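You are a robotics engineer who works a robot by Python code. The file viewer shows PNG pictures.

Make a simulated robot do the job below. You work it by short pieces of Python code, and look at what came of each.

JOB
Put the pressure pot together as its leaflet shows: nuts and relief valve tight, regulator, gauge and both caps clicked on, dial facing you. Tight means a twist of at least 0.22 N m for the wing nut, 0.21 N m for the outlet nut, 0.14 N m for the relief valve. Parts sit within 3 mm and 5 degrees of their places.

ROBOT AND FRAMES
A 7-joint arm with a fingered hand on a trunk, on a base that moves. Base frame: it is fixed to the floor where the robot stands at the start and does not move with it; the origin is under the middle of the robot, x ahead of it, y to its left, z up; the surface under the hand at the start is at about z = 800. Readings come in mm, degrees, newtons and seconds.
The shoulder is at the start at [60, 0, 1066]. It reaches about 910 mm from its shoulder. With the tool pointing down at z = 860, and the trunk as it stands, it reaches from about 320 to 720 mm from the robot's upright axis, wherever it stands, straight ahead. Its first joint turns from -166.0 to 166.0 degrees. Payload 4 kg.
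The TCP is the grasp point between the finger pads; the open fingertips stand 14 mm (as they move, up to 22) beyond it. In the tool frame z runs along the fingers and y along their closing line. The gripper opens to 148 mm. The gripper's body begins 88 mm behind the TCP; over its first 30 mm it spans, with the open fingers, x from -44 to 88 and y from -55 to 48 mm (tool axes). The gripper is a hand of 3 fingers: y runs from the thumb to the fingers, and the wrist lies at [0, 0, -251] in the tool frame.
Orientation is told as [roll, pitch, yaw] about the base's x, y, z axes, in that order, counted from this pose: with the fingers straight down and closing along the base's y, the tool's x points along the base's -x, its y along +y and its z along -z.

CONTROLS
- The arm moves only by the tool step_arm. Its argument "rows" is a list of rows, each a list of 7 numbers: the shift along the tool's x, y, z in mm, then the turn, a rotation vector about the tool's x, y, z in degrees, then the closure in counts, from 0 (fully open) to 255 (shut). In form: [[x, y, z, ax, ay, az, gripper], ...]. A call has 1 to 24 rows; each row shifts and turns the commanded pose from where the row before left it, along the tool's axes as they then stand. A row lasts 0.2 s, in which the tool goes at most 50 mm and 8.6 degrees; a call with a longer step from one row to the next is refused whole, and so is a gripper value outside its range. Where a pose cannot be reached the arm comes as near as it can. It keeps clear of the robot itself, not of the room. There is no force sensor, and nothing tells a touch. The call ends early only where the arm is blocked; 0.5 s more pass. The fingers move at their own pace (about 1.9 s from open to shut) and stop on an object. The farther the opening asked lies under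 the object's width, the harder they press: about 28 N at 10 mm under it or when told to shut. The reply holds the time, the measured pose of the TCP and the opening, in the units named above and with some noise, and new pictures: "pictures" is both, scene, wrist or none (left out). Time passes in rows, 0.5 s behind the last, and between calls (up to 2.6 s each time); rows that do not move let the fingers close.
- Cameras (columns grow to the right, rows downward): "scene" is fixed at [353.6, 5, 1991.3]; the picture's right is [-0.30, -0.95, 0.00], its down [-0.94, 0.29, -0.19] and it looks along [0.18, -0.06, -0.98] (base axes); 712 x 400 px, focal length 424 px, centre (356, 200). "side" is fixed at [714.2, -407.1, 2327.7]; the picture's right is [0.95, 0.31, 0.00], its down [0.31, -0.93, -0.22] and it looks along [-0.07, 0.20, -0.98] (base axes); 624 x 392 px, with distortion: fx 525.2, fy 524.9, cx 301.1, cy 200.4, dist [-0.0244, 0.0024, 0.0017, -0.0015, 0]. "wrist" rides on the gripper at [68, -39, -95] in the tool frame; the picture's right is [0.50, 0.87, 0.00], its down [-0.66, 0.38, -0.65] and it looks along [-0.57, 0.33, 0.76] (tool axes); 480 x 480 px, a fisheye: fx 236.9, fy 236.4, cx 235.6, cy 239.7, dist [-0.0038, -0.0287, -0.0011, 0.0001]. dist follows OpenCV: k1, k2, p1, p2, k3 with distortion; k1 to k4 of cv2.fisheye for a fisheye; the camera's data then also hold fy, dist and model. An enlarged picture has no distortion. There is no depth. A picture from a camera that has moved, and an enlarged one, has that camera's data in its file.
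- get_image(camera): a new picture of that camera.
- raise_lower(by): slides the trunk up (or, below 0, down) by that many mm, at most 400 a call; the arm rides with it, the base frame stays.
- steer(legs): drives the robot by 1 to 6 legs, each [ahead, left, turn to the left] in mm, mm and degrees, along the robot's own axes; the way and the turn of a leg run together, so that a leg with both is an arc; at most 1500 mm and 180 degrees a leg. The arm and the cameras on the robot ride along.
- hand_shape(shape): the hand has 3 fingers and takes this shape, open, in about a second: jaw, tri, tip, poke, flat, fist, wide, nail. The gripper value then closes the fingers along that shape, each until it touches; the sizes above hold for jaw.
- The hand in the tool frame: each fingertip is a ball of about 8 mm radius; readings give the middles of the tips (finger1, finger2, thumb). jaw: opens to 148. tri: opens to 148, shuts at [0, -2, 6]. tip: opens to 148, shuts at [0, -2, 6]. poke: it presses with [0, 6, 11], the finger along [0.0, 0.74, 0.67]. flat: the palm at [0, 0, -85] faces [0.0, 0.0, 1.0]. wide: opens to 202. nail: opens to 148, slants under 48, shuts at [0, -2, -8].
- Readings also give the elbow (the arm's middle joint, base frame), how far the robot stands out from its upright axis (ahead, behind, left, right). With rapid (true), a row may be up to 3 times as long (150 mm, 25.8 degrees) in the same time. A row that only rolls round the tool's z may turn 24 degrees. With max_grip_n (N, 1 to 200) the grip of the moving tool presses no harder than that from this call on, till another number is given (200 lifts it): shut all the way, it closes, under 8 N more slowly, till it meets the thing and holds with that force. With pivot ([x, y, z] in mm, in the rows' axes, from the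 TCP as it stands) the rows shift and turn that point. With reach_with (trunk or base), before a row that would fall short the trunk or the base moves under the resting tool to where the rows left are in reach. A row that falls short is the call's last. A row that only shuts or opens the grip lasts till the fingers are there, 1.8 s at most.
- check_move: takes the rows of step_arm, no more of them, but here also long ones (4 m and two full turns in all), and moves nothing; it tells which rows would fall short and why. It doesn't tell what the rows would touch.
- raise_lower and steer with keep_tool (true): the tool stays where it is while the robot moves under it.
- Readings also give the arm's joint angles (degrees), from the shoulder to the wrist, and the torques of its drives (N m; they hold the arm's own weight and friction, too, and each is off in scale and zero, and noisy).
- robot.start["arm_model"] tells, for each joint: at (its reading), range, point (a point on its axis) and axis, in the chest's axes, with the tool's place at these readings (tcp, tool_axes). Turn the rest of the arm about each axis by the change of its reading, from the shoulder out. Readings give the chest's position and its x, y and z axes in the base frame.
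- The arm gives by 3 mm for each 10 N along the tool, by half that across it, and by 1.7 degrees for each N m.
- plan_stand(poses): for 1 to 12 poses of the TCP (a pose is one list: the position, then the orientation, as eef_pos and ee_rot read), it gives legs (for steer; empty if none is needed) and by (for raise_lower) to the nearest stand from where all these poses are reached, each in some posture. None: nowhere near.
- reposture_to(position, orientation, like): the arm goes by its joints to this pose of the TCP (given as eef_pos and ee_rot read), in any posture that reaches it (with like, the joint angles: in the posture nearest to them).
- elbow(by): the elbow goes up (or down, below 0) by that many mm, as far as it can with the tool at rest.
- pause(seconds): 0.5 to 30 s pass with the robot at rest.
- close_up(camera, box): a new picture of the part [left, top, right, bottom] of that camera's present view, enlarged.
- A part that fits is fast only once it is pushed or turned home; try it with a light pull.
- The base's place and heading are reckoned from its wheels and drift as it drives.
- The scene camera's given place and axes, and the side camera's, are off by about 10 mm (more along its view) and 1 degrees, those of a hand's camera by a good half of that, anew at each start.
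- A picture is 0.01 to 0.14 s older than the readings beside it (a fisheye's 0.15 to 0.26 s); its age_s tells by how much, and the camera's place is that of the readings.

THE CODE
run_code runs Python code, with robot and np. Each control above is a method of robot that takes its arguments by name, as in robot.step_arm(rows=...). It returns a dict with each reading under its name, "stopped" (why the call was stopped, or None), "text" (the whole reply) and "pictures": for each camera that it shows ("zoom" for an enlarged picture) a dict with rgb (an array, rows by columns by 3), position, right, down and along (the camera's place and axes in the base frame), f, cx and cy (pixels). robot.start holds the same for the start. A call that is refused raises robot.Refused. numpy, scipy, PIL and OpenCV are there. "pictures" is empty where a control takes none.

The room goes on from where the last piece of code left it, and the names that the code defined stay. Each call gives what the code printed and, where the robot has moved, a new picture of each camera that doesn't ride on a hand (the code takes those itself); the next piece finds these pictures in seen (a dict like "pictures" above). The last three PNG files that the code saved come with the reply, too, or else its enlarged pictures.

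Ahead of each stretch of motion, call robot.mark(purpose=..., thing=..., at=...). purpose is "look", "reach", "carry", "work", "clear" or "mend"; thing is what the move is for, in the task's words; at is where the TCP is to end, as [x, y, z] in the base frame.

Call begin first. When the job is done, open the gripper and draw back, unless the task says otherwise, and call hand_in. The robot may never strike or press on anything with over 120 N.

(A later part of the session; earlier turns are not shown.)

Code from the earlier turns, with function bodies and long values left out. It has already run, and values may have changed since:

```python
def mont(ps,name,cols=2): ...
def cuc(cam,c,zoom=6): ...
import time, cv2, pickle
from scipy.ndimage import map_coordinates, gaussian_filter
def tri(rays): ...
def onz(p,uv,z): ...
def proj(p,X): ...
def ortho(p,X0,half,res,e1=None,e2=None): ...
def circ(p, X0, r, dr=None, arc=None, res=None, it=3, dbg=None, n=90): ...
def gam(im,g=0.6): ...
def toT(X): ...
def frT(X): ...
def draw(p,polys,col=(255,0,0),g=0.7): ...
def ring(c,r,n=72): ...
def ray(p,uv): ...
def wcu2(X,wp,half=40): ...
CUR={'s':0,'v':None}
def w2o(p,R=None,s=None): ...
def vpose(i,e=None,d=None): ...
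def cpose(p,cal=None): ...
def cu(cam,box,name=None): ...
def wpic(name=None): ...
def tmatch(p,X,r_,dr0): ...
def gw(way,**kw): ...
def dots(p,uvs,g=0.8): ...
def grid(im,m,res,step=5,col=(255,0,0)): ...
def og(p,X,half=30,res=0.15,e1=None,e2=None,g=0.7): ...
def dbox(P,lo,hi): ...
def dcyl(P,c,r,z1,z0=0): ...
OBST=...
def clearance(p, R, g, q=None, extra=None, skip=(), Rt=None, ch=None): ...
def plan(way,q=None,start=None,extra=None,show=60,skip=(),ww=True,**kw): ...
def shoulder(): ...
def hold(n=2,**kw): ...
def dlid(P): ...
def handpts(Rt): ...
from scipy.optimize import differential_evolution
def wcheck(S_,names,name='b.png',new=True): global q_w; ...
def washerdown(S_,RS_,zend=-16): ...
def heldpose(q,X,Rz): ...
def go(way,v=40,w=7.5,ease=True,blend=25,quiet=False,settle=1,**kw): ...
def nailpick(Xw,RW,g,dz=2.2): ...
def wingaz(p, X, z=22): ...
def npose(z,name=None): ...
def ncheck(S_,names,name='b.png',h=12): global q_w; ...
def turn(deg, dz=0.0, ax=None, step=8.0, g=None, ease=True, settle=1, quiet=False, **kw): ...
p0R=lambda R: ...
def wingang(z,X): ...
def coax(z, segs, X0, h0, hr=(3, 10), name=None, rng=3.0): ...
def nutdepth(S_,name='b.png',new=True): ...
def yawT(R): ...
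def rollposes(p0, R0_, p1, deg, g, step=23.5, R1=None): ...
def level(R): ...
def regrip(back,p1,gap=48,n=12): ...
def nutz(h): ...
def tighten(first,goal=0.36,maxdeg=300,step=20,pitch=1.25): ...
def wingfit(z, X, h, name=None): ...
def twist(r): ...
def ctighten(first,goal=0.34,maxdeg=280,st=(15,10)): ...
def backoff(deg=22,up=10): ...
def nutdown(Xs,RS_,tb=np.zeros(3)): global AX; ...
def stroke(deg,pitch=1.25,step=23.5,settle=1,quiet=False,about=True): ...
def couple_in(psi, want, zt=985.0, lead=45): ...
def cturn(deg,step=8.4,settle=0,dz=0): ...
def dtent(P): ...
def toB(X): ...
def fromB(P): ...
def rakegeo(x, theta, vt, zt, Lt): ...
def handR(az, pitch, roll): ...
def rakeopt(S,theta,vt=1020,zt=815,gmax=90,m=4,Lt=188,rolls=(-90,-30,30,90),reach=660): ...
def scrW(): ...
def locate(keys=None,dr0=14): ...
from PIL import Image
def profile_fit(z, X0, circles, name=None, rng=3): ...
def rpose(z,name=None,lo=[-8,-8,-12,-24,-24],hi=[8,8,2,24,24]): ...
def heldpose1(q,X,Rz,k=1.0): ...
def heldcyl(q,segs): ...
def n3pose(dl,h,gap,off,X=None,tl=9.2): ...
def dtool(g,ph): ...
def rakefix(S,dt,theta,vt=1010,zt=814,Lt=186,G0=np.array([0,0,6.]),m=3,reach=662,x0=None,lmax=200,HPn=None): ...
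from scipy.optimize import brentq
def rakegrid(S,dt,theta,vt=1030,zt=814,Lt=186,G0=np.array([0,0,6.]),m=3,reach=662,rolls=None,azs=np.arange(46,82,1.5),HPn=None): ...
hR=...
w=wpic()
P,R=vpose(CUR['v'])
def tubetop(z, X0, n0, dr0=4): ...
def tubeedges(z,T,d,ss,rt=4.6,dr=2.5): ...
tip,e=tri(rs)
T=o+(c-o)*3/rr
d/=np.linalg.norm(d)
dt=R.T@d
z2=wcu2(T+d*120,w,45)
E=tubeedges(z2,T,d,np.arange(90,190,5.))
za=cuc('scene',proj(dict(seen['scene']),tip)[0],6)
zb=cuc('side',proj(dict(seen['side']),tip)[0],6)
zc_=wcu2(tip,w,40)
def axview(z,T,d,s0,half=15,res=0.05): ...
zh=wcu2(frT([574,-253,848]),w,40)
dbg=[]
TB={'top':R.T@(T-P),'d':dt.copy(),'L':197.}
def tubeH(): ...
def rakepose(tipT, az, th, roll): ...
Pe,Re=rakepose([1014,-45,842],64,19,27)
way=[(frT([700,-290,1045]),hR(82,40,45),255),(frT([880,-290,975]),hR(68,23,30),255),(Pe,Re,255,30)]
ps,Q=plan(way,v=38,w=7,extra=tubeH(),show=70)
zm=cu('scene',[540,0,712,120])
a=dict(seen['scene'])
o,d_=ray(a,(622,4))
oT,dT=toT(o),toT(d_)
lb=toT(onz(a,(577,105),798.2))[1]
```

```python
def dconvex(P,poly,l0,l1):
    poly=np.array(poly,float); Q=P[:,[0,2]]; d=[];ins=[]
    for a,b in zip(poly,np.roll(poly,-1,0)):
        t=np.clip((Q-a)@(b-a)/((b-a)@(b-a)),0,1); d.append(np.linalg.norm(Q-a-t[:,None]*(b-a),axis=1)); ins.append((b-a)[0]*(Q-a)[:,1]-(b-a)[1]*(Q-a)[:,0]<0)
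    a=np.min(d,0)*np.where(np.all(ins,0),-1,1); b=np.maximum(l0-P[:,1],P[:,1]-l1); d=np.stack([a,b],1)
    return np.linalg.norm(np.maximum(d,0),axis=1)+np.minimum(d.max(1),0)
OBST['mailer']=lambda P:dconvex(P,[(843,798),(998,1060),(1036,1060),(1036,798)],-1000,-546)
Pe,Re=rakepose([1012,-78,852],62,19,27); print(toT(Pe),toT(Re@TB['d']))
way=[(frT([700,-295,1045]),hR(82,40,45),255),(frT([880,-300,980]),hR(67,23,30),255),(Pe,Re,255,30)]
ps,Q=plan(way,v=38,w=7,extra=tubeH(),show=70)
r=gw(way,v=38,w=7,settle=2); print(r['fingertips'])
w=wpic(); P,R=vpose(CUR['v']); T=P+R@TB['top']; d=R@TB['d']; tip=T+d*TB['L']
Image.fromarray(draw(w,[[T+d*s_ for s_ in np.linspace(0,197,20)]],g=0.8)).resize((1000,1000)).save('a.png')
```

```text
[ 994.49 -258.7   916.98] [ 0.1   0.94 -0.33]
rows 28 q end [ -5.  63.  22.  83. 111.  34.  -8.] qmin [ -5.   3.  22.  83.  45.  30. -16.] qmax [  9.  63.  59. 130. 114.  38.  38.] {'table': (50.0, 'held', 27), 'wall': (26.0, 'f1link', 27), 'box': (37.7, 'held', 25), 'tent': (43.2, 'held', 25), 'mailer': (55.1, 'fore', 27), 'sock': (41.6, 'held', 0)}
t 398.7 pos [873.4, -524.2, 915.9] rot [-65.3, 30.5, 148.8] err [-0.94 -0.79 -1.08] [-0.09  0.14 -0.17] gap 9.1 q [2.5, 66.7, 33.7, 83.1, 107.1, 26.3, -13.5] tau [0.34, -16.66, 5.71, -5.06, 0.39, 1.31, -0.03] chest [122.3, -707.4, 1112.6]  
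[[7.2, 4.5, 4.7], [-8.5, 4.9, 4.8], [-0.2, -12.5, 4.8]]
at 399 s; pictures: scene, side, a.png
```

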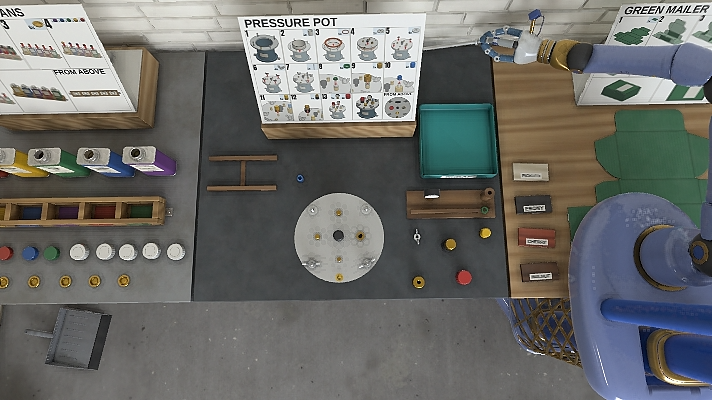

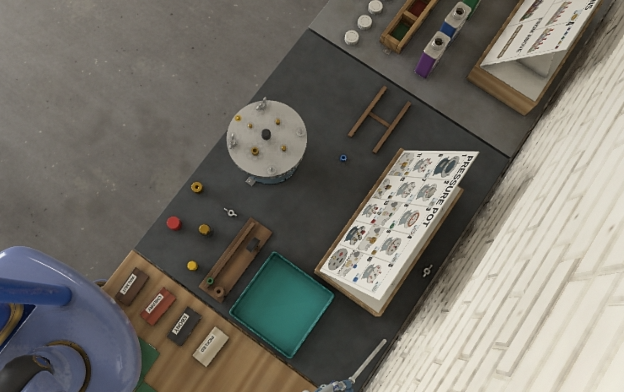

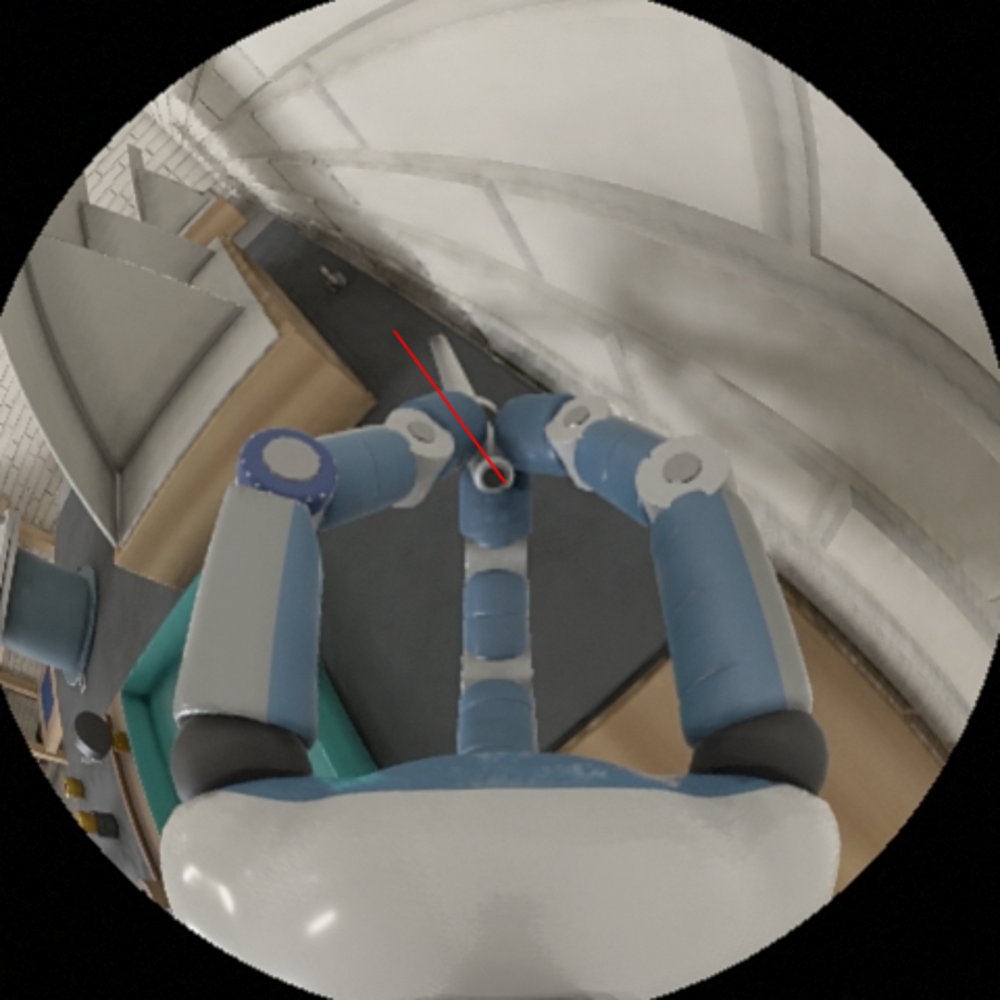

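```python
zs=cuc('side',(362,362),6); zw=cu('wrist',[185,145,275,235]); zsc=cuc('scene',(462,45),6)
mont([cv2.resize(gam(zs['rgb'],.8),(1248,784),interpolation=cv2.INTER_CUBIC),cv2.resize(gam(zw['rgb'],.8),(740,740),interpolation=cv2.INTER_CUBIC)],'b.png',1)
Image.fromarray(cv2.resize(gam(zsc['rgb'],.8),(1424,800),interpolation=cv2.INTER_CUBIC)).save('a.png')
```

```text
at 399 s; pictures: b.png, a.png
```

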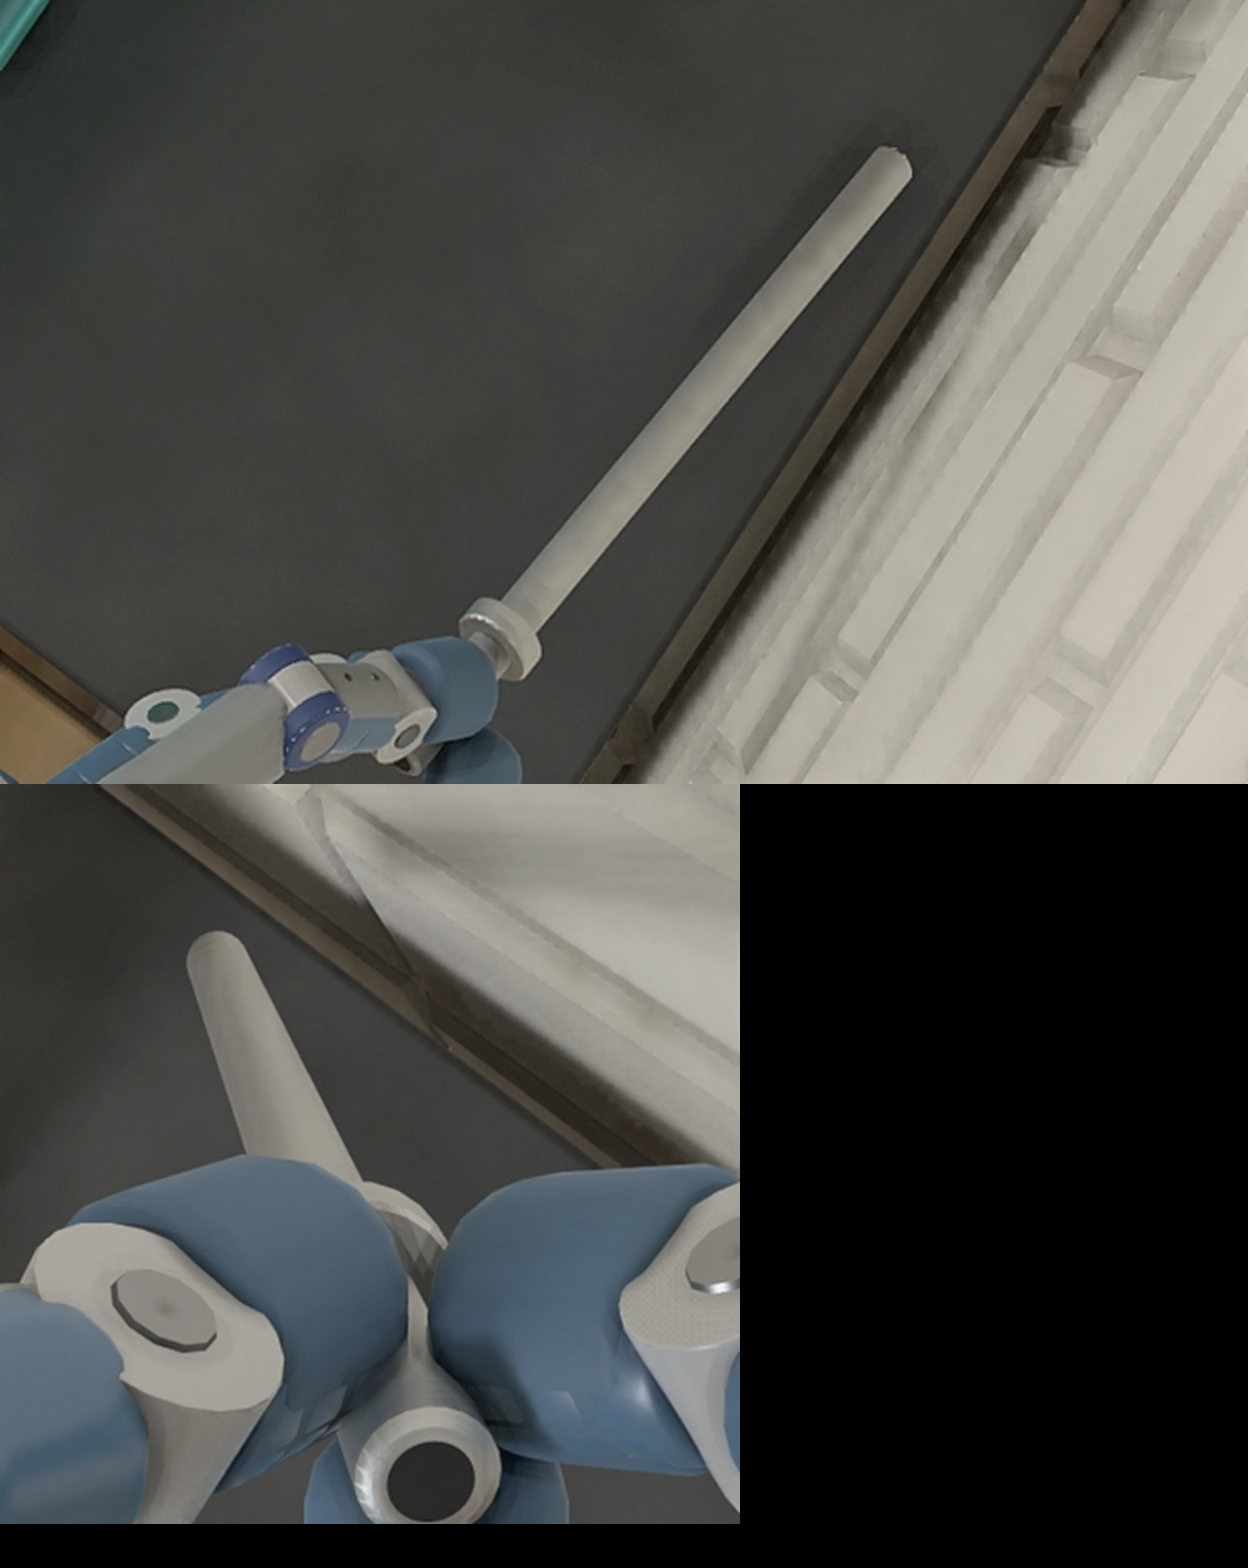

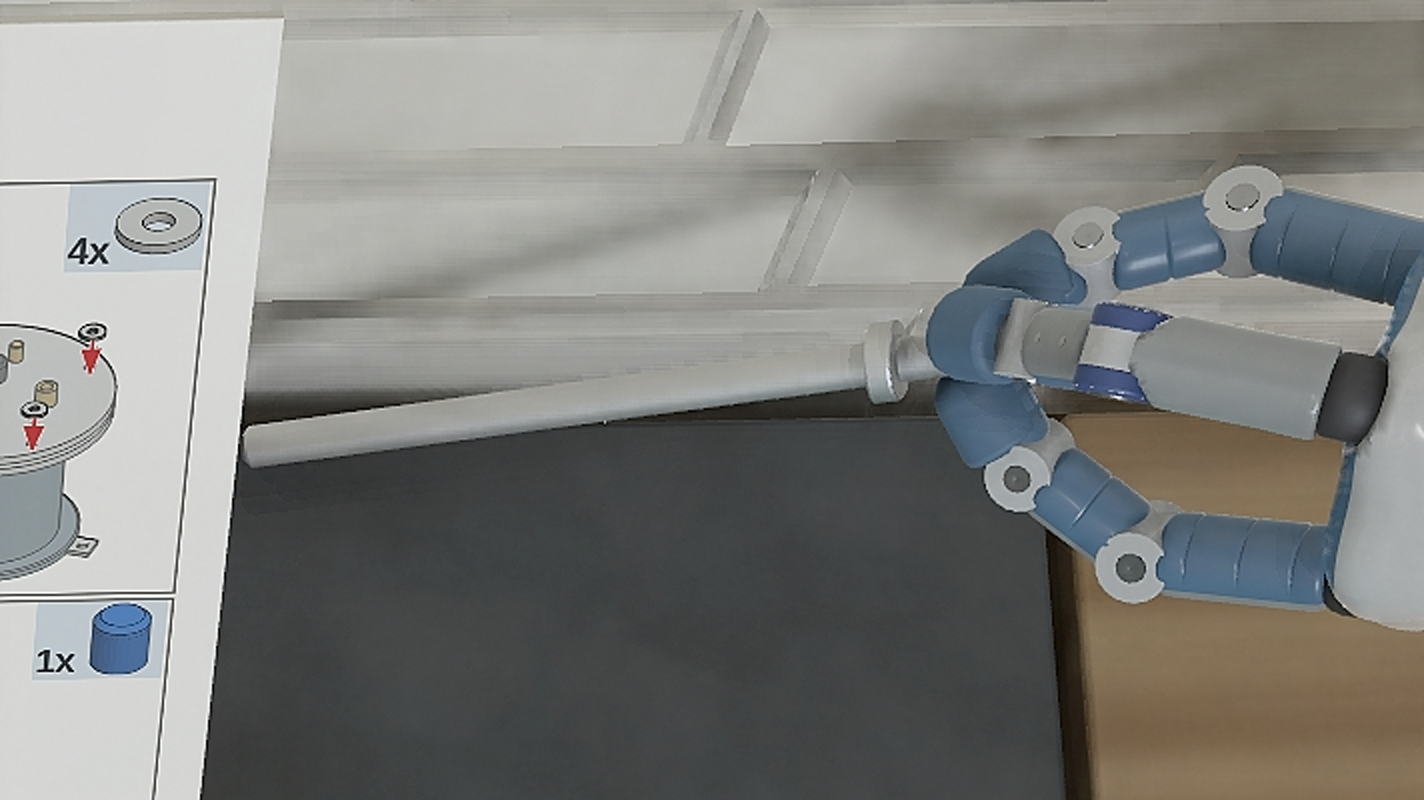

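```python
U=lambda z,uv,W:np.array(uv,float)*z['rgb'].shape[1]/W
tip,e=tri([ray(zs,U(zs,(897,161),1248)),ray(zsc,U(zsc,(245,445),1424))]); print('tip',toT(tip),e)
col,e=tri([ray(zs,U(zs,(501,638),1248)),ray(zsc,U(zsc,(888,361),1424))]); print('collar',toT(col),e,np.linalg.norm(tip-col)); d=(tip-col)/np.linalg.norm(tip-col)
print('az',np.degrees(np.arctan2(toT(d)[1],toT(d)[0])),'slope',np.degrees(np.arcsin(-d[2])))
o,_=cpose(zw); T=P+R@[-1,1,-4]; z1=wcu2(T,w,40); c,rr=tubetop(z1,T,d); T=o+(c-o)*3/rr; print(rr,'top in tool',R.T@(T-P),toT(T),np.linalg.norm(tip-T),np.linalg.norm(col-T)); dt=R.T@d; print('gamma',np.degrees(np.arccos(dt[2])),'phi',np.degrees(np.arctan2(dt[1],dt[0]))%360)
print(proj(zw,tip)*740/zw['rgb'].shape[1])
```

```text
tip [1026.71  -93.27  822.66] [0.08534860148294561, 0.0853486014829423]
collar [1000.08 -232.36  899.91] [0.25709537928123166, 0.25709537928145054] 161.3255151920437
az 79.16079599130332 slope 28.612286557696073
3.02007701546471 top in tool [-1.   -0.66 -4.81] [ 990.63 -263.11  917.64] 197.91400246715838 36.72501161380861
gamma 17.387768345623908 phi 183.92891801626752
[[241.92 203.65]]
at 399 s; pictures: 1131_zoom.png
```

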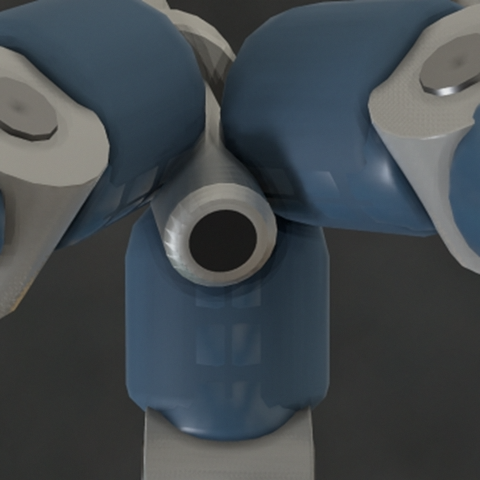

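```python
TB.update(top=R.T@(T-P),d=dt.copy(),L=198.)
def tubefit(show=None,quiet=False):
    # the tube's pose in the hand from the wrist camera alone: top disc, then the two edges and the length
    w=CUR['w']; P,R=vpose(CUR['v']); T=P+R@TB['top']; d=R@TB['d']; z1=wcu2(T,w,40); o,_=cpose(z1); c,rr=tubetop(z1,T,d); T=o+(c-o)*3/rr
    z2=wcu2(T+d*150,w,55); f=gaussian_filter(np.asarray(z2['rgb']).astype(float),(1,1,0)); gy,gx=np.gradient(f,axis=(0,1)); oc,Rc=cpose(z2); ss=np.arange(105,194,3.)
    e1=np.cross(d,T-o); e1/=np.linalg.norm(e1); e2=np.cross(e1,d)
    def pj(X): c=(X-oc)@Rc; return np.stack([z2['f']*c[:,0]/c[:,2]+z2['cx'],z2['f']*c[:,1]/c[:,2]+z2['cy']],1)
    def geo(q):
        dd=d+np.radians(q[0])*e1+np.radians(q[1])*e2; dd/=np.linalg.norm(dd); n=np.cross(dd,T-o); n/=np.linalg.norm(n); m=np.cross(n,dd); m*=np.sign(m@(o-T)); C=T+ss[:,None]*dd; t=np.radians(np.arange(-70,71,7))
        U=np.cos(t)[:,None]*m+np.sin(t)[:,None]*n; X=np.vstack([C+5*n,C-5*n,T+dd*(TB['L']-1.0)+5*U]); Tn=np.vstack([np.tile(dd,(2*len(ss),1)),-np.sin(t)[:,None]*m+np.cos(t)[:,None]*n]); return X,Tn,dd
    def sc(q):
        X,Tn,_=geo(q); uv=pj(X); tg=pj(X+0.01*Tn)-uv; tg/=np.linalg.norm(tg,axis=1)[:,None]; cc=[uv[:,1],uv[:,0]]
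        g=np.stack([map_coordinates(gx[...,j],cc,order=1)*tg[:,1]-map_coordinates(gy[...,j],cc,order=1)*tg[:,0] for j in range(3)],1); return -np.sqrt(np.minimum(np.linalg.norm(g,axis=1),30)).sum()
    q=differential_evolution(sc,[(-12,12)]*2,popsize=40,maxiter=60,tol=1e-4,seed=1,polish=False).x; X,_,dd=geo(q)
    TB.update(top=R.T@(T-P),d=R.T@dd); tip=T+dd*TB['L']; dT=toT(dd)
    if not quiet: print('top',TB['top'].round(1),'gamma %.1f phi %.0f'%(np.degrees(np.arccos(TB['d'][2])),np.degrees(np.arctan2(TB['d'][1],TB['d'][0]))%360),'tip',toT(tip).round(1),'az %.1f slope %.1f'%(np.degrees(np.arctan2(dT[1],dT[0])),np.degrees(np.arcsin(-dT[2]))))
    if show: Image.fromarray(cv2.resize(dots(z2,[pj(X)]),(700,700),interpolation=cv2.INTER_CUBIC)).save(show)
    return tip
tubefit(); r=hold(4); print(r['fingertips']); wpic(); tubefit('a.png')
zs=cuc('side',(362,362),6); zsc=cuc('scene',(462,45),6); mont([cv2.resize(gam(zs['rgb'],.8),(1248,784),interpolation=cv2.INTER_CUBIC)[:400],cv2.resize(gam(zsc['rgb'],.8),(1424,800),interpolation=cv2.INTER_CUBIC)[200:600]],'b.png',1)
```

```text
top [-0.9 -0.7 -5. ] gamma 16.2 phi 188 tip [1026.3  -90.5  827.8] az 78.3 slope 27.0
t 400.0 pos [873.4, -524.2, 915.9] rot [-65.3, 30.5, 148.8] err [-0.94 -0.79 -1.08] [-0.09  0.14 -0.17] gap 9.1 q [2.5, 66.7, 33.7, 83.1, 107.1, 26.3, -13.5] tau [0.23, -16.47, 5.55, -5.28, 0.29, 1.31, 0.01] chest [122.4, -707.4, 1112.6]  
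[[7.2, 4.5, 4.7], [-8.5, 4.9, 4.8], [-0.2, -12.5, 4.8]]
top [ 0.3 -1.7 -6.1] gamma 17.2 phi 184 tip [1024.1  -93.1  825.2] az 79.0 slope 28.5
at 400 s; pictures: scene, side, a.png, b.png
```

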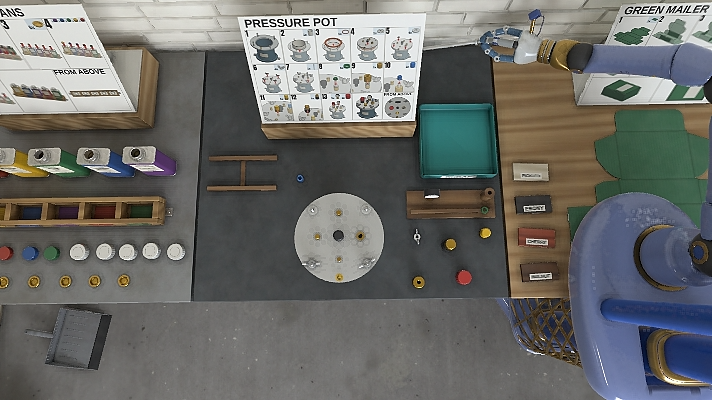

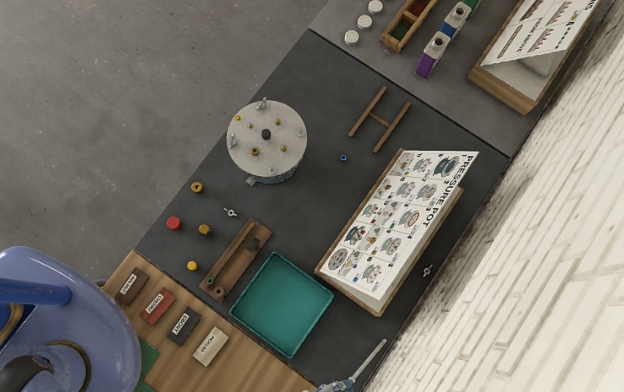

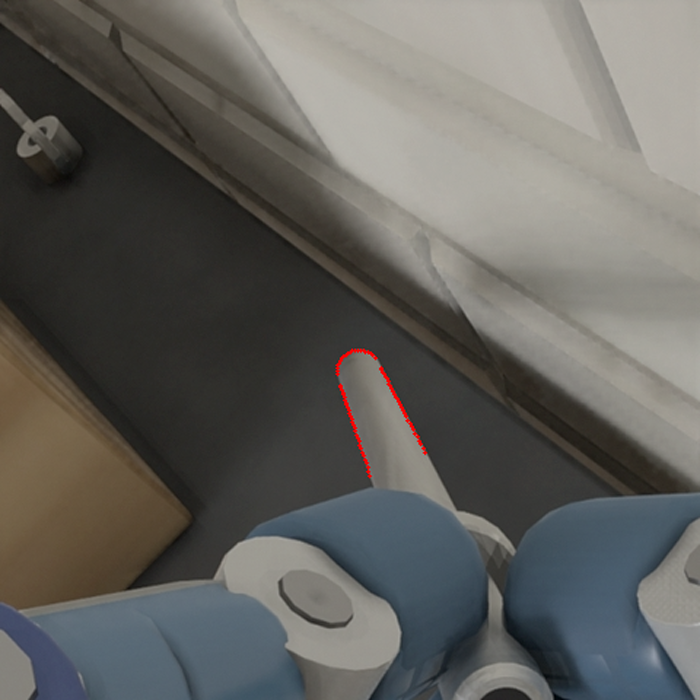

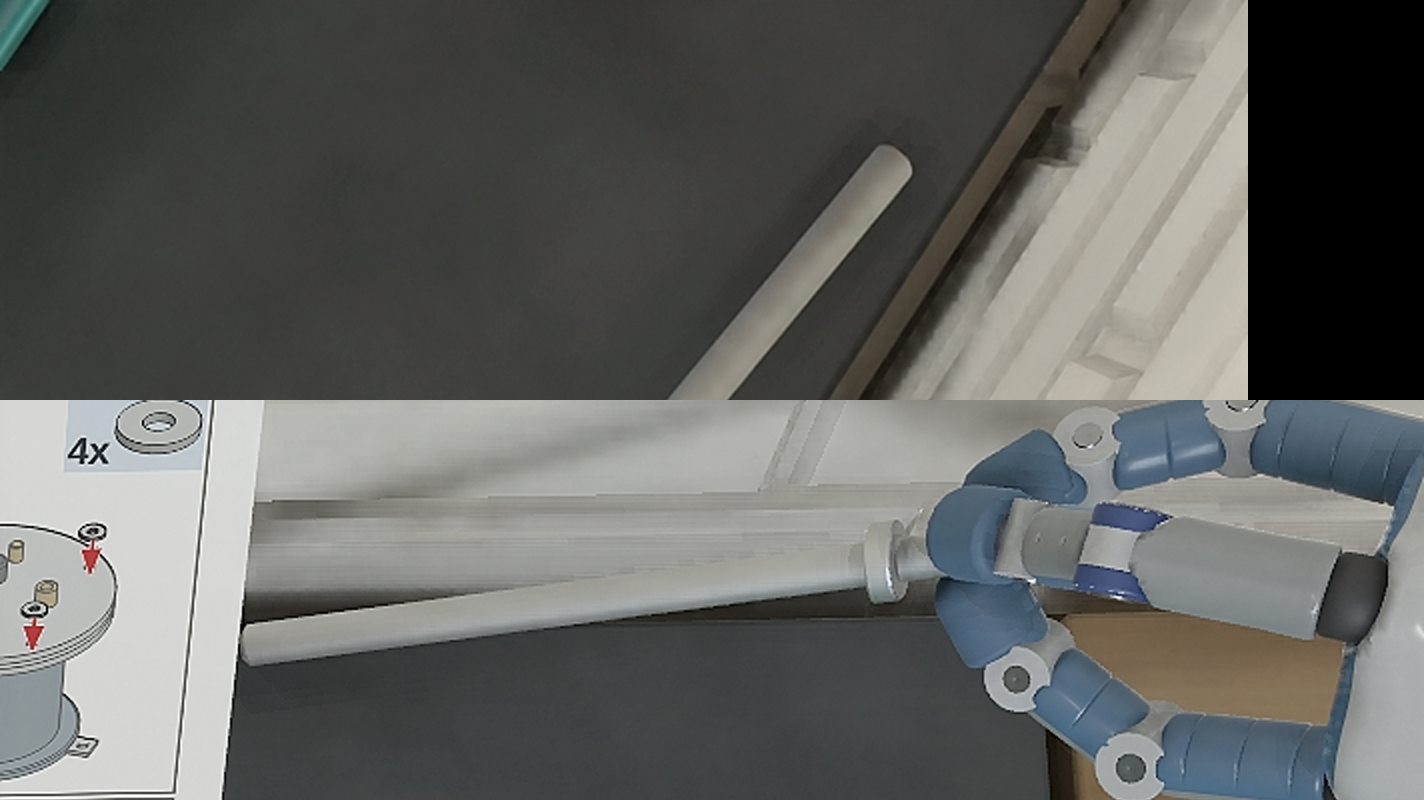

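```python
def handpts3(Rs):
    H=[handpts(r_) for r_ in Rs]; nm=np.array(H[0][1]); out=H[0][0].copy()
    for k,n in enumerate(('f1','f2','th')): i=np.char.startswith(nm,n); out[i]=H[k][0][i]
    return out
HP3=handpts3([8.5,9.8,12.5]); S=toT(shoulder()); print(S)
G0=TB['top']+TB['d']*(6-TB['top'][2])/TB['d'][2]; Lt=198-np.linalg.norm(G0-TB['top']); print(G0,Lt)
for gm,ph in ((17.3,184),(25,182),(32,182),(40,182),(25,197),(32,197),(25,210),(32,210),(25,225),(32,238)):
    out=[]
    for th in (12,17,22):
        b=rakegrid(S,dtool(gm,ph),th,1020,zt=814.5,Lt=Lt,G0=G0,m=1,reach=663,rolls=np.arange(0,70,3),azs=np.arange(46,78,1.),HPn=HP3); out.append(None if b is None else np.round(b[:5]).astype(int).tolist())
    print(gm,ph,out)
```

```text
[ 383.63 -644.45 1112.59]
[-3.38 -1.95  6.  ] 185.34491879566525
17.3 184 [[131, 65, 9, 45, 82], [134, 66, 10, 30, 82], [133, 66, 14, 27, 82]]
25 182 [[134, 60, 6, 42, 85], [136, 61, 10, 39, 86], [136, 62, 10, 27, 85]]
32 182 [[135, 56, 10, 51, 89], [135, 56, 8, 39, 88], [138, 58, 7, 27, 87]]
40 182 [[134, 50, 7, 48, 90], [134, 51, 9, 42, 91], [135, 52, 8, 33, 91]]
25 197 [[138, 60, 10, 36, 85], [141, 60, 13, 30, 86], [139, 61, 15, 24, 87]]
32 197 [[140, 55, 10, 36, 88], [142, 56, 10, 27, 88], [143, 56, 14, 24, 89]]
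25 210 [[141, 60, 15, 33, 86], [142, 60, 17, 27, 86], [139, 59, 23, 27, 86]]
32 210 [[144, 55, 14, 30, 88], [145, 55, 16, 24, 88], [142, 54, 20, 21, 88]]
25 225 [[142, 60, 20, 30, 85], [139, 60, 23, 24, 86], [134, 58, 30, 27, 84]]
32 238 [[139, 56, 30, 30, 85], [134, 54, 34, 27, 84], [127, 55, 27, 3, 90]]
at 400 s; pictures: none, as the robot has not moved
```

```python
w=CUR['w']; zt2=cu('wrist',[0,80,200,280]); Image.fromarray(gam(zt2['rgb'],0.9)).resize((1100,1100),Image.BICUBIC).save('a.png')
zs2=cu('side',[300,230,460,330]); Image.fromarray(gam(zs2['rgb'],0.9)).resize((1248,784),Image.BICUBIC).save('b.png'); print(zs2['rgb'].shape)
```

```text
(388, 624, 3)
at 400 s; pictures: a.png, b.png
```

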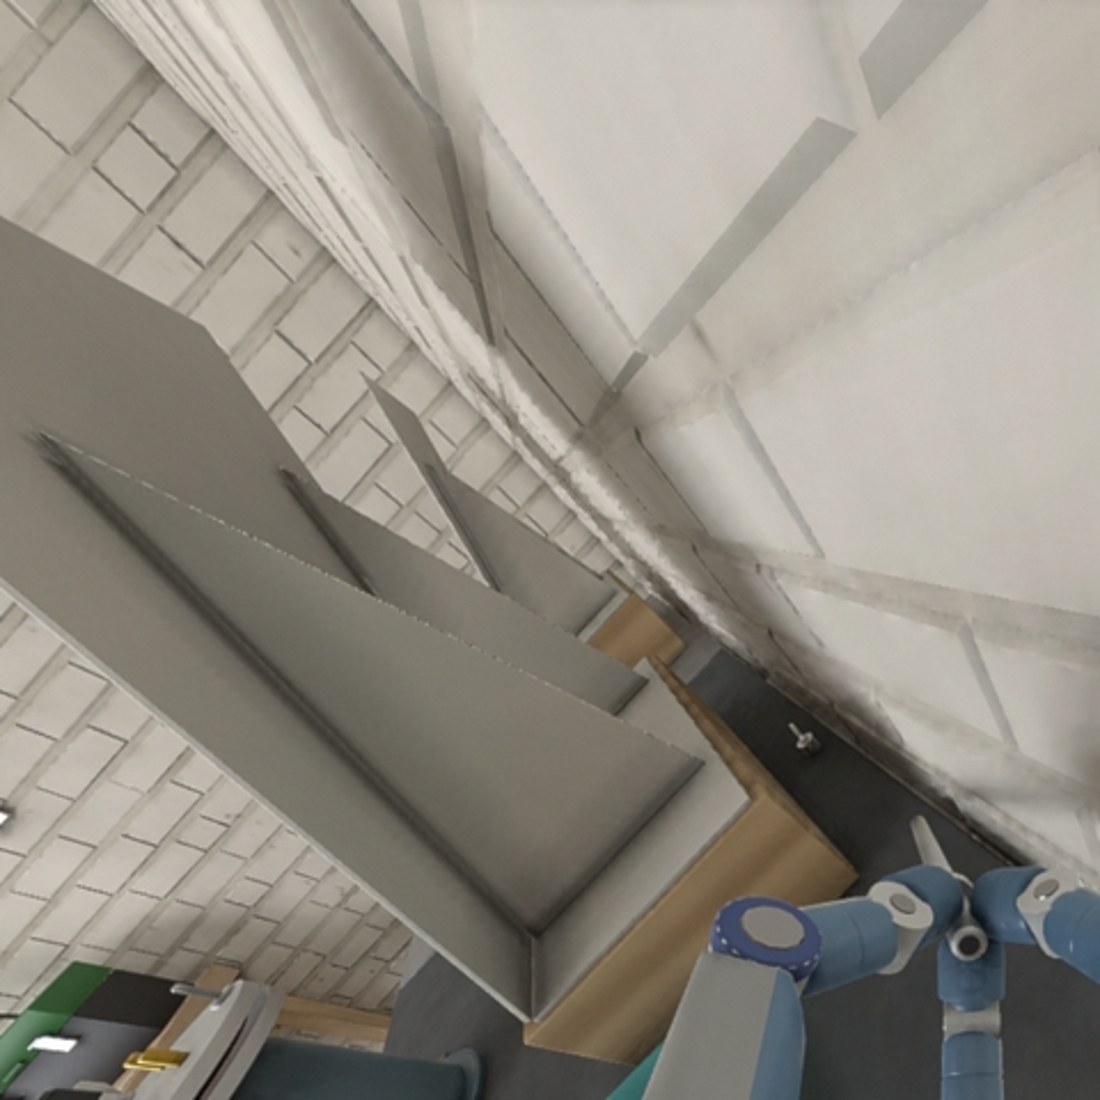

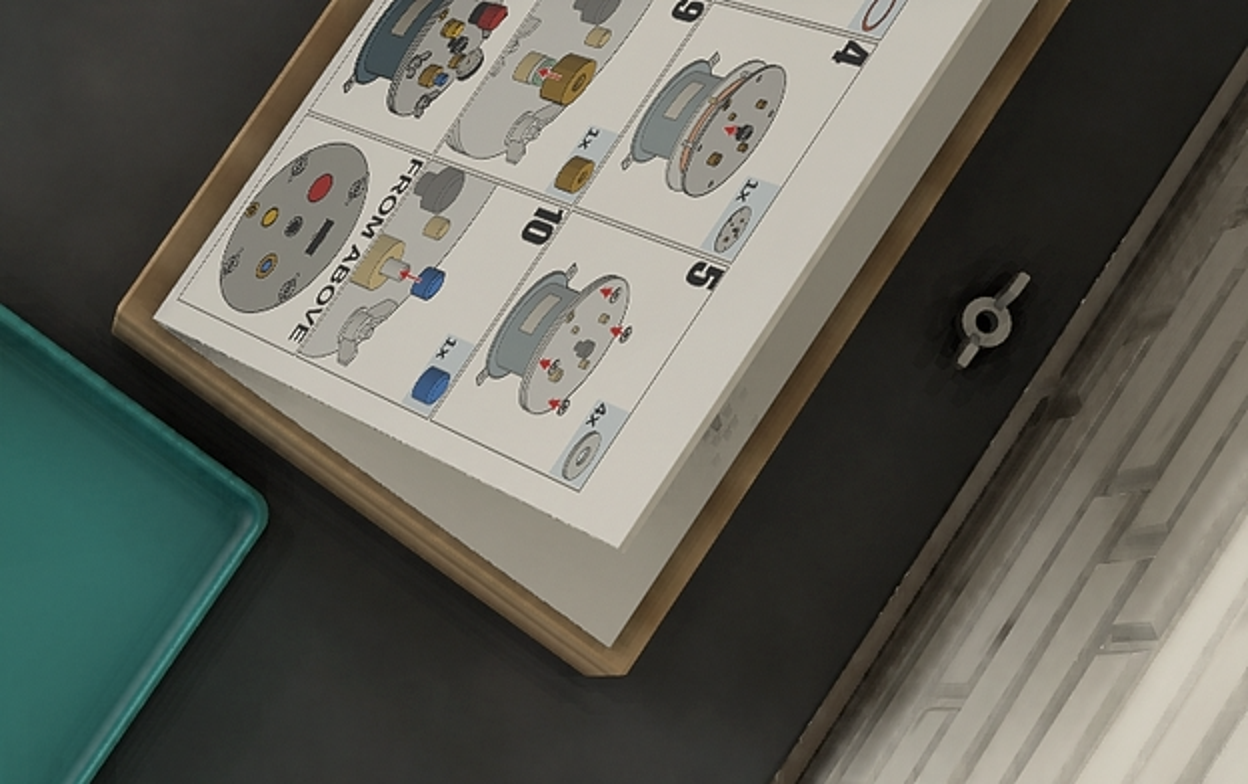

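```python
for n,uv in dict(basecorner=(750,799),gussetback=(704,762),gussetfront=(535,935),frontcorner=(531,1019),gus2=(648,679),farcorner=(645,657)).items(): print(n,toT(onz(zt2,U(zt2,uv,1100),890.5)).round(1))
print('side',toT(onz(zs2,np.array([611,646])*[.5,388/784],890.5)).round(1),toT(onz(zs2,np.array([155,319])*[.5,388/784],890.5)).round(1))
lg=toT(onz(zt2,U(zt2,(704,762),1100),890.5))[1]; o,d_=ray(zt2,U(zt2,(40,432),1100)); oT,dT=toT(o),toT(d_); print('fin top',oT+dT*(lg-oT[1])/dT[1])
OBST['tent']=lambda P:np.min([dconvex(P,[(765,888),(765,897),(917,1157),(924,1153),(772,888)],-49,372),dbox(P,[765,-49,880],[964,372,891.5]),dconvex(P,[(770,888),(880,1080),(964,891)],lg-4,372)],0)
for gm,ph in ((12,180),(17.3,184),(17,170),(25,182)):
    out=[]
    for th in (20,25,30,35,40):
        b=rakegrid(S,dtool(gm,ph),th,1020,zt=814.5,Lt=Lt,G0=G0,m=3,reach=662,rolls=np.arange(0,100,4),azs=np.arange(46,80,1.),HPn=HP3); out.append(None if b is None else np.round(b[:5]).astype(int).tolist())
    print(gm,ph,out)
```

```text
basecorner [960.5 -49.5 890.5]
gussetback [950.2  39.6 890.5]
gussetfront [771.8  45.7 890.5]
frontcorner [766.3 -41.9 890.5]
gus2 [951.6 297.5 890.5]
farcorner [963.4 369.8 890.5]
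side [962.2 -47.9 890.5] [770.3 -48.3 890.5]
fin top [ 890.25   39.6  1096.84]
12 180 [[126, 70, 13, 24, 80], [126, 71, 16, 8, 79], [145, 60, 32, 68, 74], [158, 56, 29, 28, 68], [148, 57, 30, 0, 65]]
17.3 184 [[131, 67, 10, 20, 82], [133, 68, 13, 8, 81], [148, 54, 34, 64, 74], [164, 50, 28, 28, 69], [154, 55, 26, 0, 68]]
17 170 [[127, 68, 9, 28, 81], [126, 70, 11, 12, 80], [157, 54, 31, 68, 74], [168, 51, 27, 36, 68], [156, 54, 27, 16, 67]]
25 182 [[135, 62, 8, 28, 85], [136, 64, 8, 12, 83], [149, 48, 33, 56, 77], [160, 46, 27, 32, 74], [161, 53, 21, 4, 72]]
at 400 s; pictures: none, as the robot has not moved
```

```python
N4=frT([1020,137,810.2]); zs4=cuc('side',proj(dict(seen['side']),N4)[0],6); c4_,rr,e=circ(zs4,N4,4.33,dr=1.0); zw4=wcu2(N4,CUR['w'],40); print(toT(c4_),rr,e,proj(zw4,c4_))
Image.fromarray(cv2.resize(draw(zw4,[ring(c4_,9),ring(c4_-[0,0,12],9)]),(900,900),interpolation=cv2.INTER_CUBIC)).save('a.png')
Sw=shoulder()
for az,th,ro in ((52,42,27),(55,42,27),(58,42,27),(55,42,40),(55,40,27),(58,38,27),(55,44,27)):
    P_,R_=rakepose([1021,142,814],az,th,ro); dT=toT(R_@TB['d']); print(az,th,ro,toT(P_).round(),'pitch',round(np.degrees(np.arcsin(-R_[2,2]))),'tube az',round(np.degrees(np.arctan2(dT[1],dT[0]))),'reach',round(np.linalg.norm(P_-251*R_[:,2]-Sw),1),{k:v for k,v in clearance(P_,R_,250,None,tubeH()).items() if v[0]<60})
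```

```text
[1019.93  137.23  810.2 ] 4.292418770037919 0.0016082896056248568 [[275.65 281.96]]
52 42 27 [980.   5. 942.] pitch 35 tube az 72 reach 677.7 {'table': (13.4, 'held'), 'wall': (30.9, 'held'), 'box': (18.0, 'held'), 'tent': (20.0, 'wrist')}
55 42 27 [987.   3. 942.] pitch 35 tube az 75 reach 682.9 {'table': (13.4, 'held'), 'wall': (30.7, 'held'), 'box': (22.4, 'held'), 'tent': (28.3, 'f2link')}
58 42 27 [994.   1. 942.] pitch 35 tube az 78 reach 689.4 {'table': (13.4, 'held'), 'wall': (27.0, 'f1link'), 'box': (26.8, 'held'), 'tent': (28.3, 'f2link')}
55 42 40 [991.   1. 941.] pitch 39 tube az 78 reach 695.6 {'table': (13.4, 'held'), 'wall': (22.3, 'cam'), 'box': (25.5, 'held'), 'tent': (30.7, 'wrist')}
55 40 27 [984.  -1. 937.] pitch 33 tube az 75 reach 673.8 {'table': (13.3, 'held'), 'wall': (30.8, 'held'), 'box': (20.1, 'held'), 'tent': (21.0, 'f2link')}
58 38 27 [989.  -7. 931.] pitch 31 tube az 77 reach 672.3 {'table': (13.2, 'held'), 'wall': (30.7, 'held'), 'box': (17.5, 'f2link'), 'tent': (13.6, 'f2link')}
55 44 27 [990.   7. 947.] pitch 38 tube az 76 reach 692.8 {'table': (13.5, 'held'), 'wall': (30.7, 'held'), 'box': (25.0, 'held'), 'tent': (26.2, 'wrist')}
at 400 s; pictures: a.png
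```

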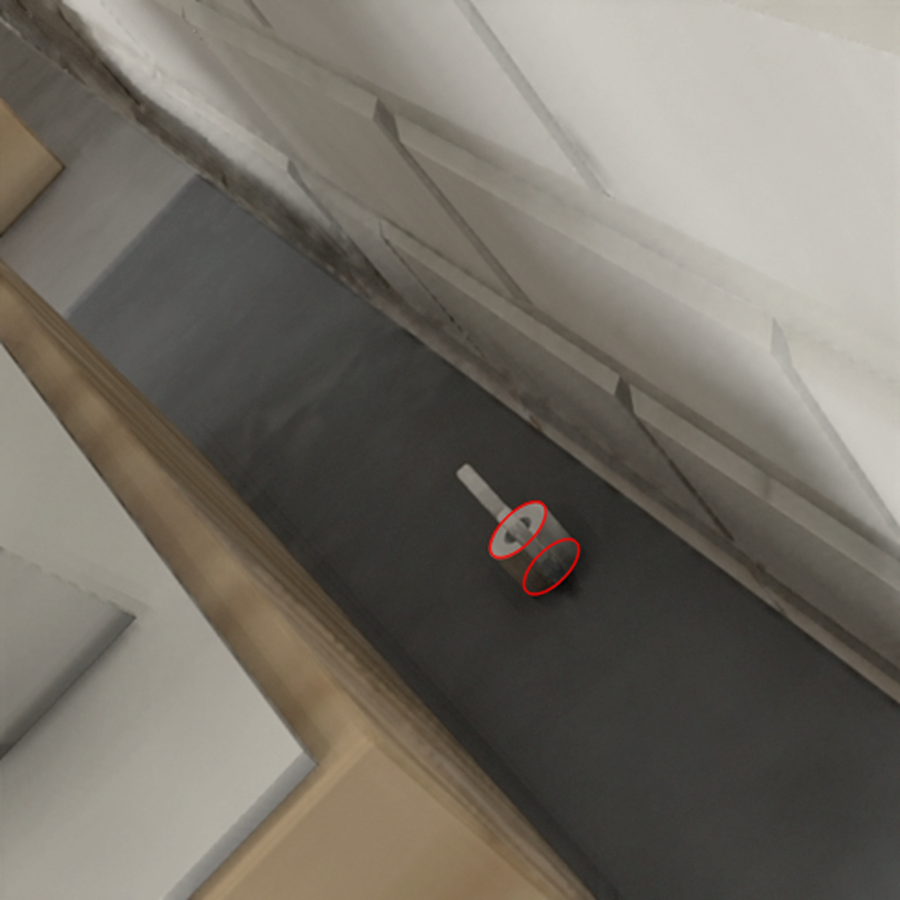

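```python
for th in (35,37,39):
  for ro in (12,20,27):
    for az in (50,53,56):
        P_,R_=rakepose([1021,141,814],az,th,ro); dT=toT(R_@TB['d']); re=np.linalg.norm(P_-251*R_[:,2]-Sw); cl=clearance(P_,R_,250,None,tubeH()[:-1])
        if re<662: print(th,ro,az,toT(P_).round(),'pitch',round(np.degrees(np.arcsin(-R_[2,2]))),'tube az',round(np.degrees(np.arctan2(dT[1],dT[0]))),'reach',round(re,1),{k:v for k,v in cl.items() if k in('box','tent')})
```

```text
35 12 50 [957.  -3. 924.] pitch 24 tube az 65 reach 636.8 {'box': (-1.3, 'f2link'), 'tent': (-5.2, 'f2link')}
35 12 53 [964.  -6. 924.] pitch 24 tube az 68 reach 640.7 {'box': (-1.3, 'f2link'), 'tent': (-5.2, 'f2link')}
35 12 56 [972.  -9. 924.] pitch 24 tube az 71 reach 646.2 {'box': (-1.3, 'f2link'), 'tent': (-4.8, 'f2link')}
35 20 50 [961.  -5. 924.] pitch 26 tube az 67 reach 641.1 {'box': (2.0, 'held'), 'tent': (-1.7, 'f2link')}
35 20 53 [969.  -8. 924.] pitch 26 tube az 70 reach 645.4 {'box': (2.2, 'f2link'), 'tent': (-1.7, 'f2link')}
35 20 56 [977. -11. 924.] pitch 26 tube az 73 reach 651.3 {'box': (2.2, 'f2link'), 'tent': (-1.7, 'f2link')}
35 27 50 [965.  -7. 923.] pitch 28 tube az 68 reach 645.4 {'box': (4.2, 'held'), 'tent': (2.3, 'f2link')}
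35 27 53 [973.  -9. 923.] pitch 28 tube az 71 reach 649.9 {'box': (6.2, 'f2link'), 'tent': (2.3, 'f2link')}
35 27 56 [981. -12. 923.] pitch 28 tube az 74 reach 656.0 {'box': (6.2, 'f2link'), 'tent': (2.3, 'f2link')}
37 12 50 [959.   0. 929.] pitch 26 tube az 66 reach 642.9 {'box': (3.7, 'held'), 'tent': (2.3, 'f2link')}
37 12 53 [967.  -3. 929.] pitch 26 tube az 69 reach 646.8 {'box': (6.2, 'f2link'), 'tent': (2.3, 'f2link')}
37 12 56 [974.  -5. 929.] pitch 26 tube az 72 reach 652.2 {'box': (6.2, 'f2link'), 'tent': (2.3, 'f2link')}
37 20 50 [964.  -2. 929.] pitch 28 tube az 67 reach 647.8 {'box': (5.8, 'held'), 'tent': (5.9, 'f2link')}
37 20 53 [972.  -5. 929.] pitch 28 tube az 70 reach 652.0 {'box': (9.8, 'f2link'), 'tent': (5.9, 'f2link')}
37 20 56 [979.  -7. 929.] pitch 28 tube az 73 reach 657.8 {'box': (9.8, 'f2link'), 'tent': (5.9, 'f2link')}
37 27 50 [968.  -4. 929.] pitch 30 tube az 69 reach 652.6 {'box': (7.8, 'held'), 'tent': (9.9, 'f2link')}
37 27 53 [975.  -6. 929.] pitch 30 tube az 72 reach 657.1 {'box': (12.3, 'held'), 'tent': (9.9, 'f2link')}
39 12 50 [962.   3. 935.] pitch 28 tube az 66 reach 649.9 {'box': (6.1, 'held'), 'tent': (9.7, 'f2link')}
39 12 53 [969.   1. 935.] pitch 28 tube az 69 reach 653.7 {'box': (10.6, 'held'), 'tent': (9.7, 'f2link')}
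39 12 56 [977.  -2. 935.] pitch 28 tube az 72 reach 659.0 {'box': (13.6, 'f2link'), 'tent': (9.7, 'f2link')}
39 20 50 [967.   1. 934.] pitch 30 tube az 68 reach 655.3 {'box': (9.1, 'held'), 'tent': (13.3, 'f2link')}
39 20 53 [974.  -1. 934.] pitch 30 tube az 71 reach 659.5 {'box': (13.6, 'held'), 'tent': (13.3, 'f2link')}
39 27 50 [970.  -0. 934.] pitch 32 tube az 69 reach 660.7 {'box': (11.4, 'held'), 'tent': (16.6, 'held')}
at 400 s; pictures: none, as the robot has not moved
```

```python
robot.mark(purpose='reach',thing='wing nut behind the leaflet, with the dip tube as a rake',at=[float(x) for x in w2o(rakepose([1021,141,814],52,38,24)[0])])
way=[rakepose([1022,-70,850],57,35,25)+(255,),rakepose([1021,30,848],53,38,24)+(255,),rakepose([1019,136,838],52,38,24)+(255,18)]
ps,Q=plan(way,v=25,w=5,extra=tubeH()[:-1],show=70); print(gw(way,check=True))
```

```text
rows 14 q end [-37.  78.  30.  36. 136. -12. -22.] qmin [-37.  57.  21.  36. 110. -12. -22.] qmax [  1.  78.  34.  85. 138.  24. -14.] {'table': (37.4, 'held', 0), 'wall': (29.0, 'f1link', 0), 'box': (19.0, 'held', 13), 'tent': (20.3, 'palm', 13)}
every row is in reach
fingertips at the last pose, as now bent (base frame): [[929.0, -280.0, 952.0], [918.0, -273.0, 943.0], [924.0, -265.0, 959.0]]
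at 400 s; pictures: scene, side
```

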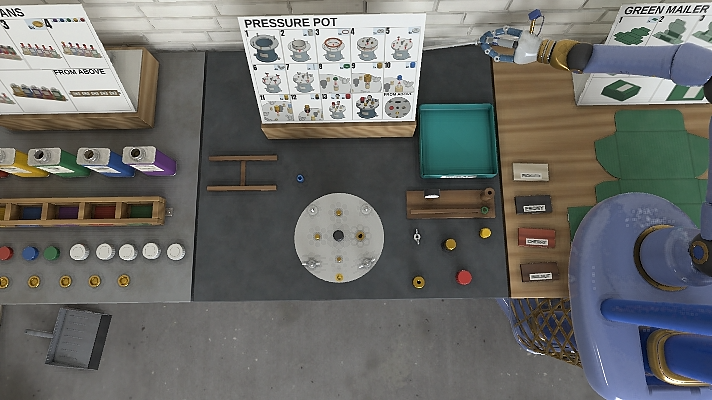

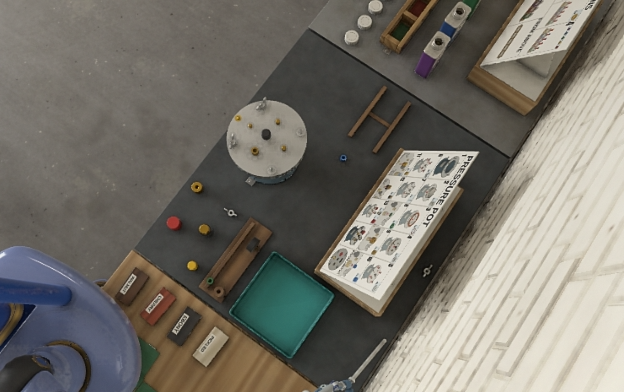

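```python
r=gw(way,v=25,w=5,settle=3); print(r['fingertips'])
w=wpic(); tip=tubefit()
def rakeview(X=None,name='a.png',hw=45):
    X=N4 if X is None else X; zs=cuc('side',proj(dict(seen['side']),X)[0],6); zw=wcu2(X+[0,0,5],CUR['w'],40); P,R=vpose(CUR['v']); T=P+R@TB['top']; d=R@TB['d']; tip=T+d*TB['L']; e1=np.cross(d,[0,0,1.]); e1/=np.linalg.norm(e1); e2=np.cross(d,e1)
    rg=[tip-d+5*(np.cos(t)*e1+np.sin(t)*e2) for t in np.linspace(0,2*np.pi,40)]; z_=dict(zs); z_['rgb']=draw(zs,[rg],g=1.0)
    mont([cv2.resize(og(zs,X,hw,hw/400,g=0.6),(800,800)),cv2.resize(gam(zw['rgb'],0.7),(800,800),interpolation=cv2.INTER_CUBIC)],name); print('tip over the side view',(toT(onz(zs,proj(zs,tip)[0],X[2])-X)).round(1)); return zs,zw
zs,zw=rakeview()
```

```text
t 403.9 pos [921.8, -275.9, 952.9] rot [-54.4, 30.5, 145.9] err [ 0.65  0.14 -2.58] [ 0.13 -0.07  0.08] gap 9.2 q [-35.9, 77.8, 31.8, 36.0, 132.5, -12.0, -19.9] tau [0.36, -19.63, 2.95, -7.46, -0.06, 1.25, -0.03] chest [122.4, -707.3, 1112.6]  
[[7.2, 4.5, 4.7], [-8.5, 4.9, 4.8], [-0.2, -12.5, 4.8]]
top [-0.4 -1.9 -5.6] gamma 15.2 phi 178 tip [1026.5  133.1  833.7] az 67.6 slope 38.5
tip over the side view [10.  1.  0.]
at 404 s; pictures: scene, side, a.png
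```

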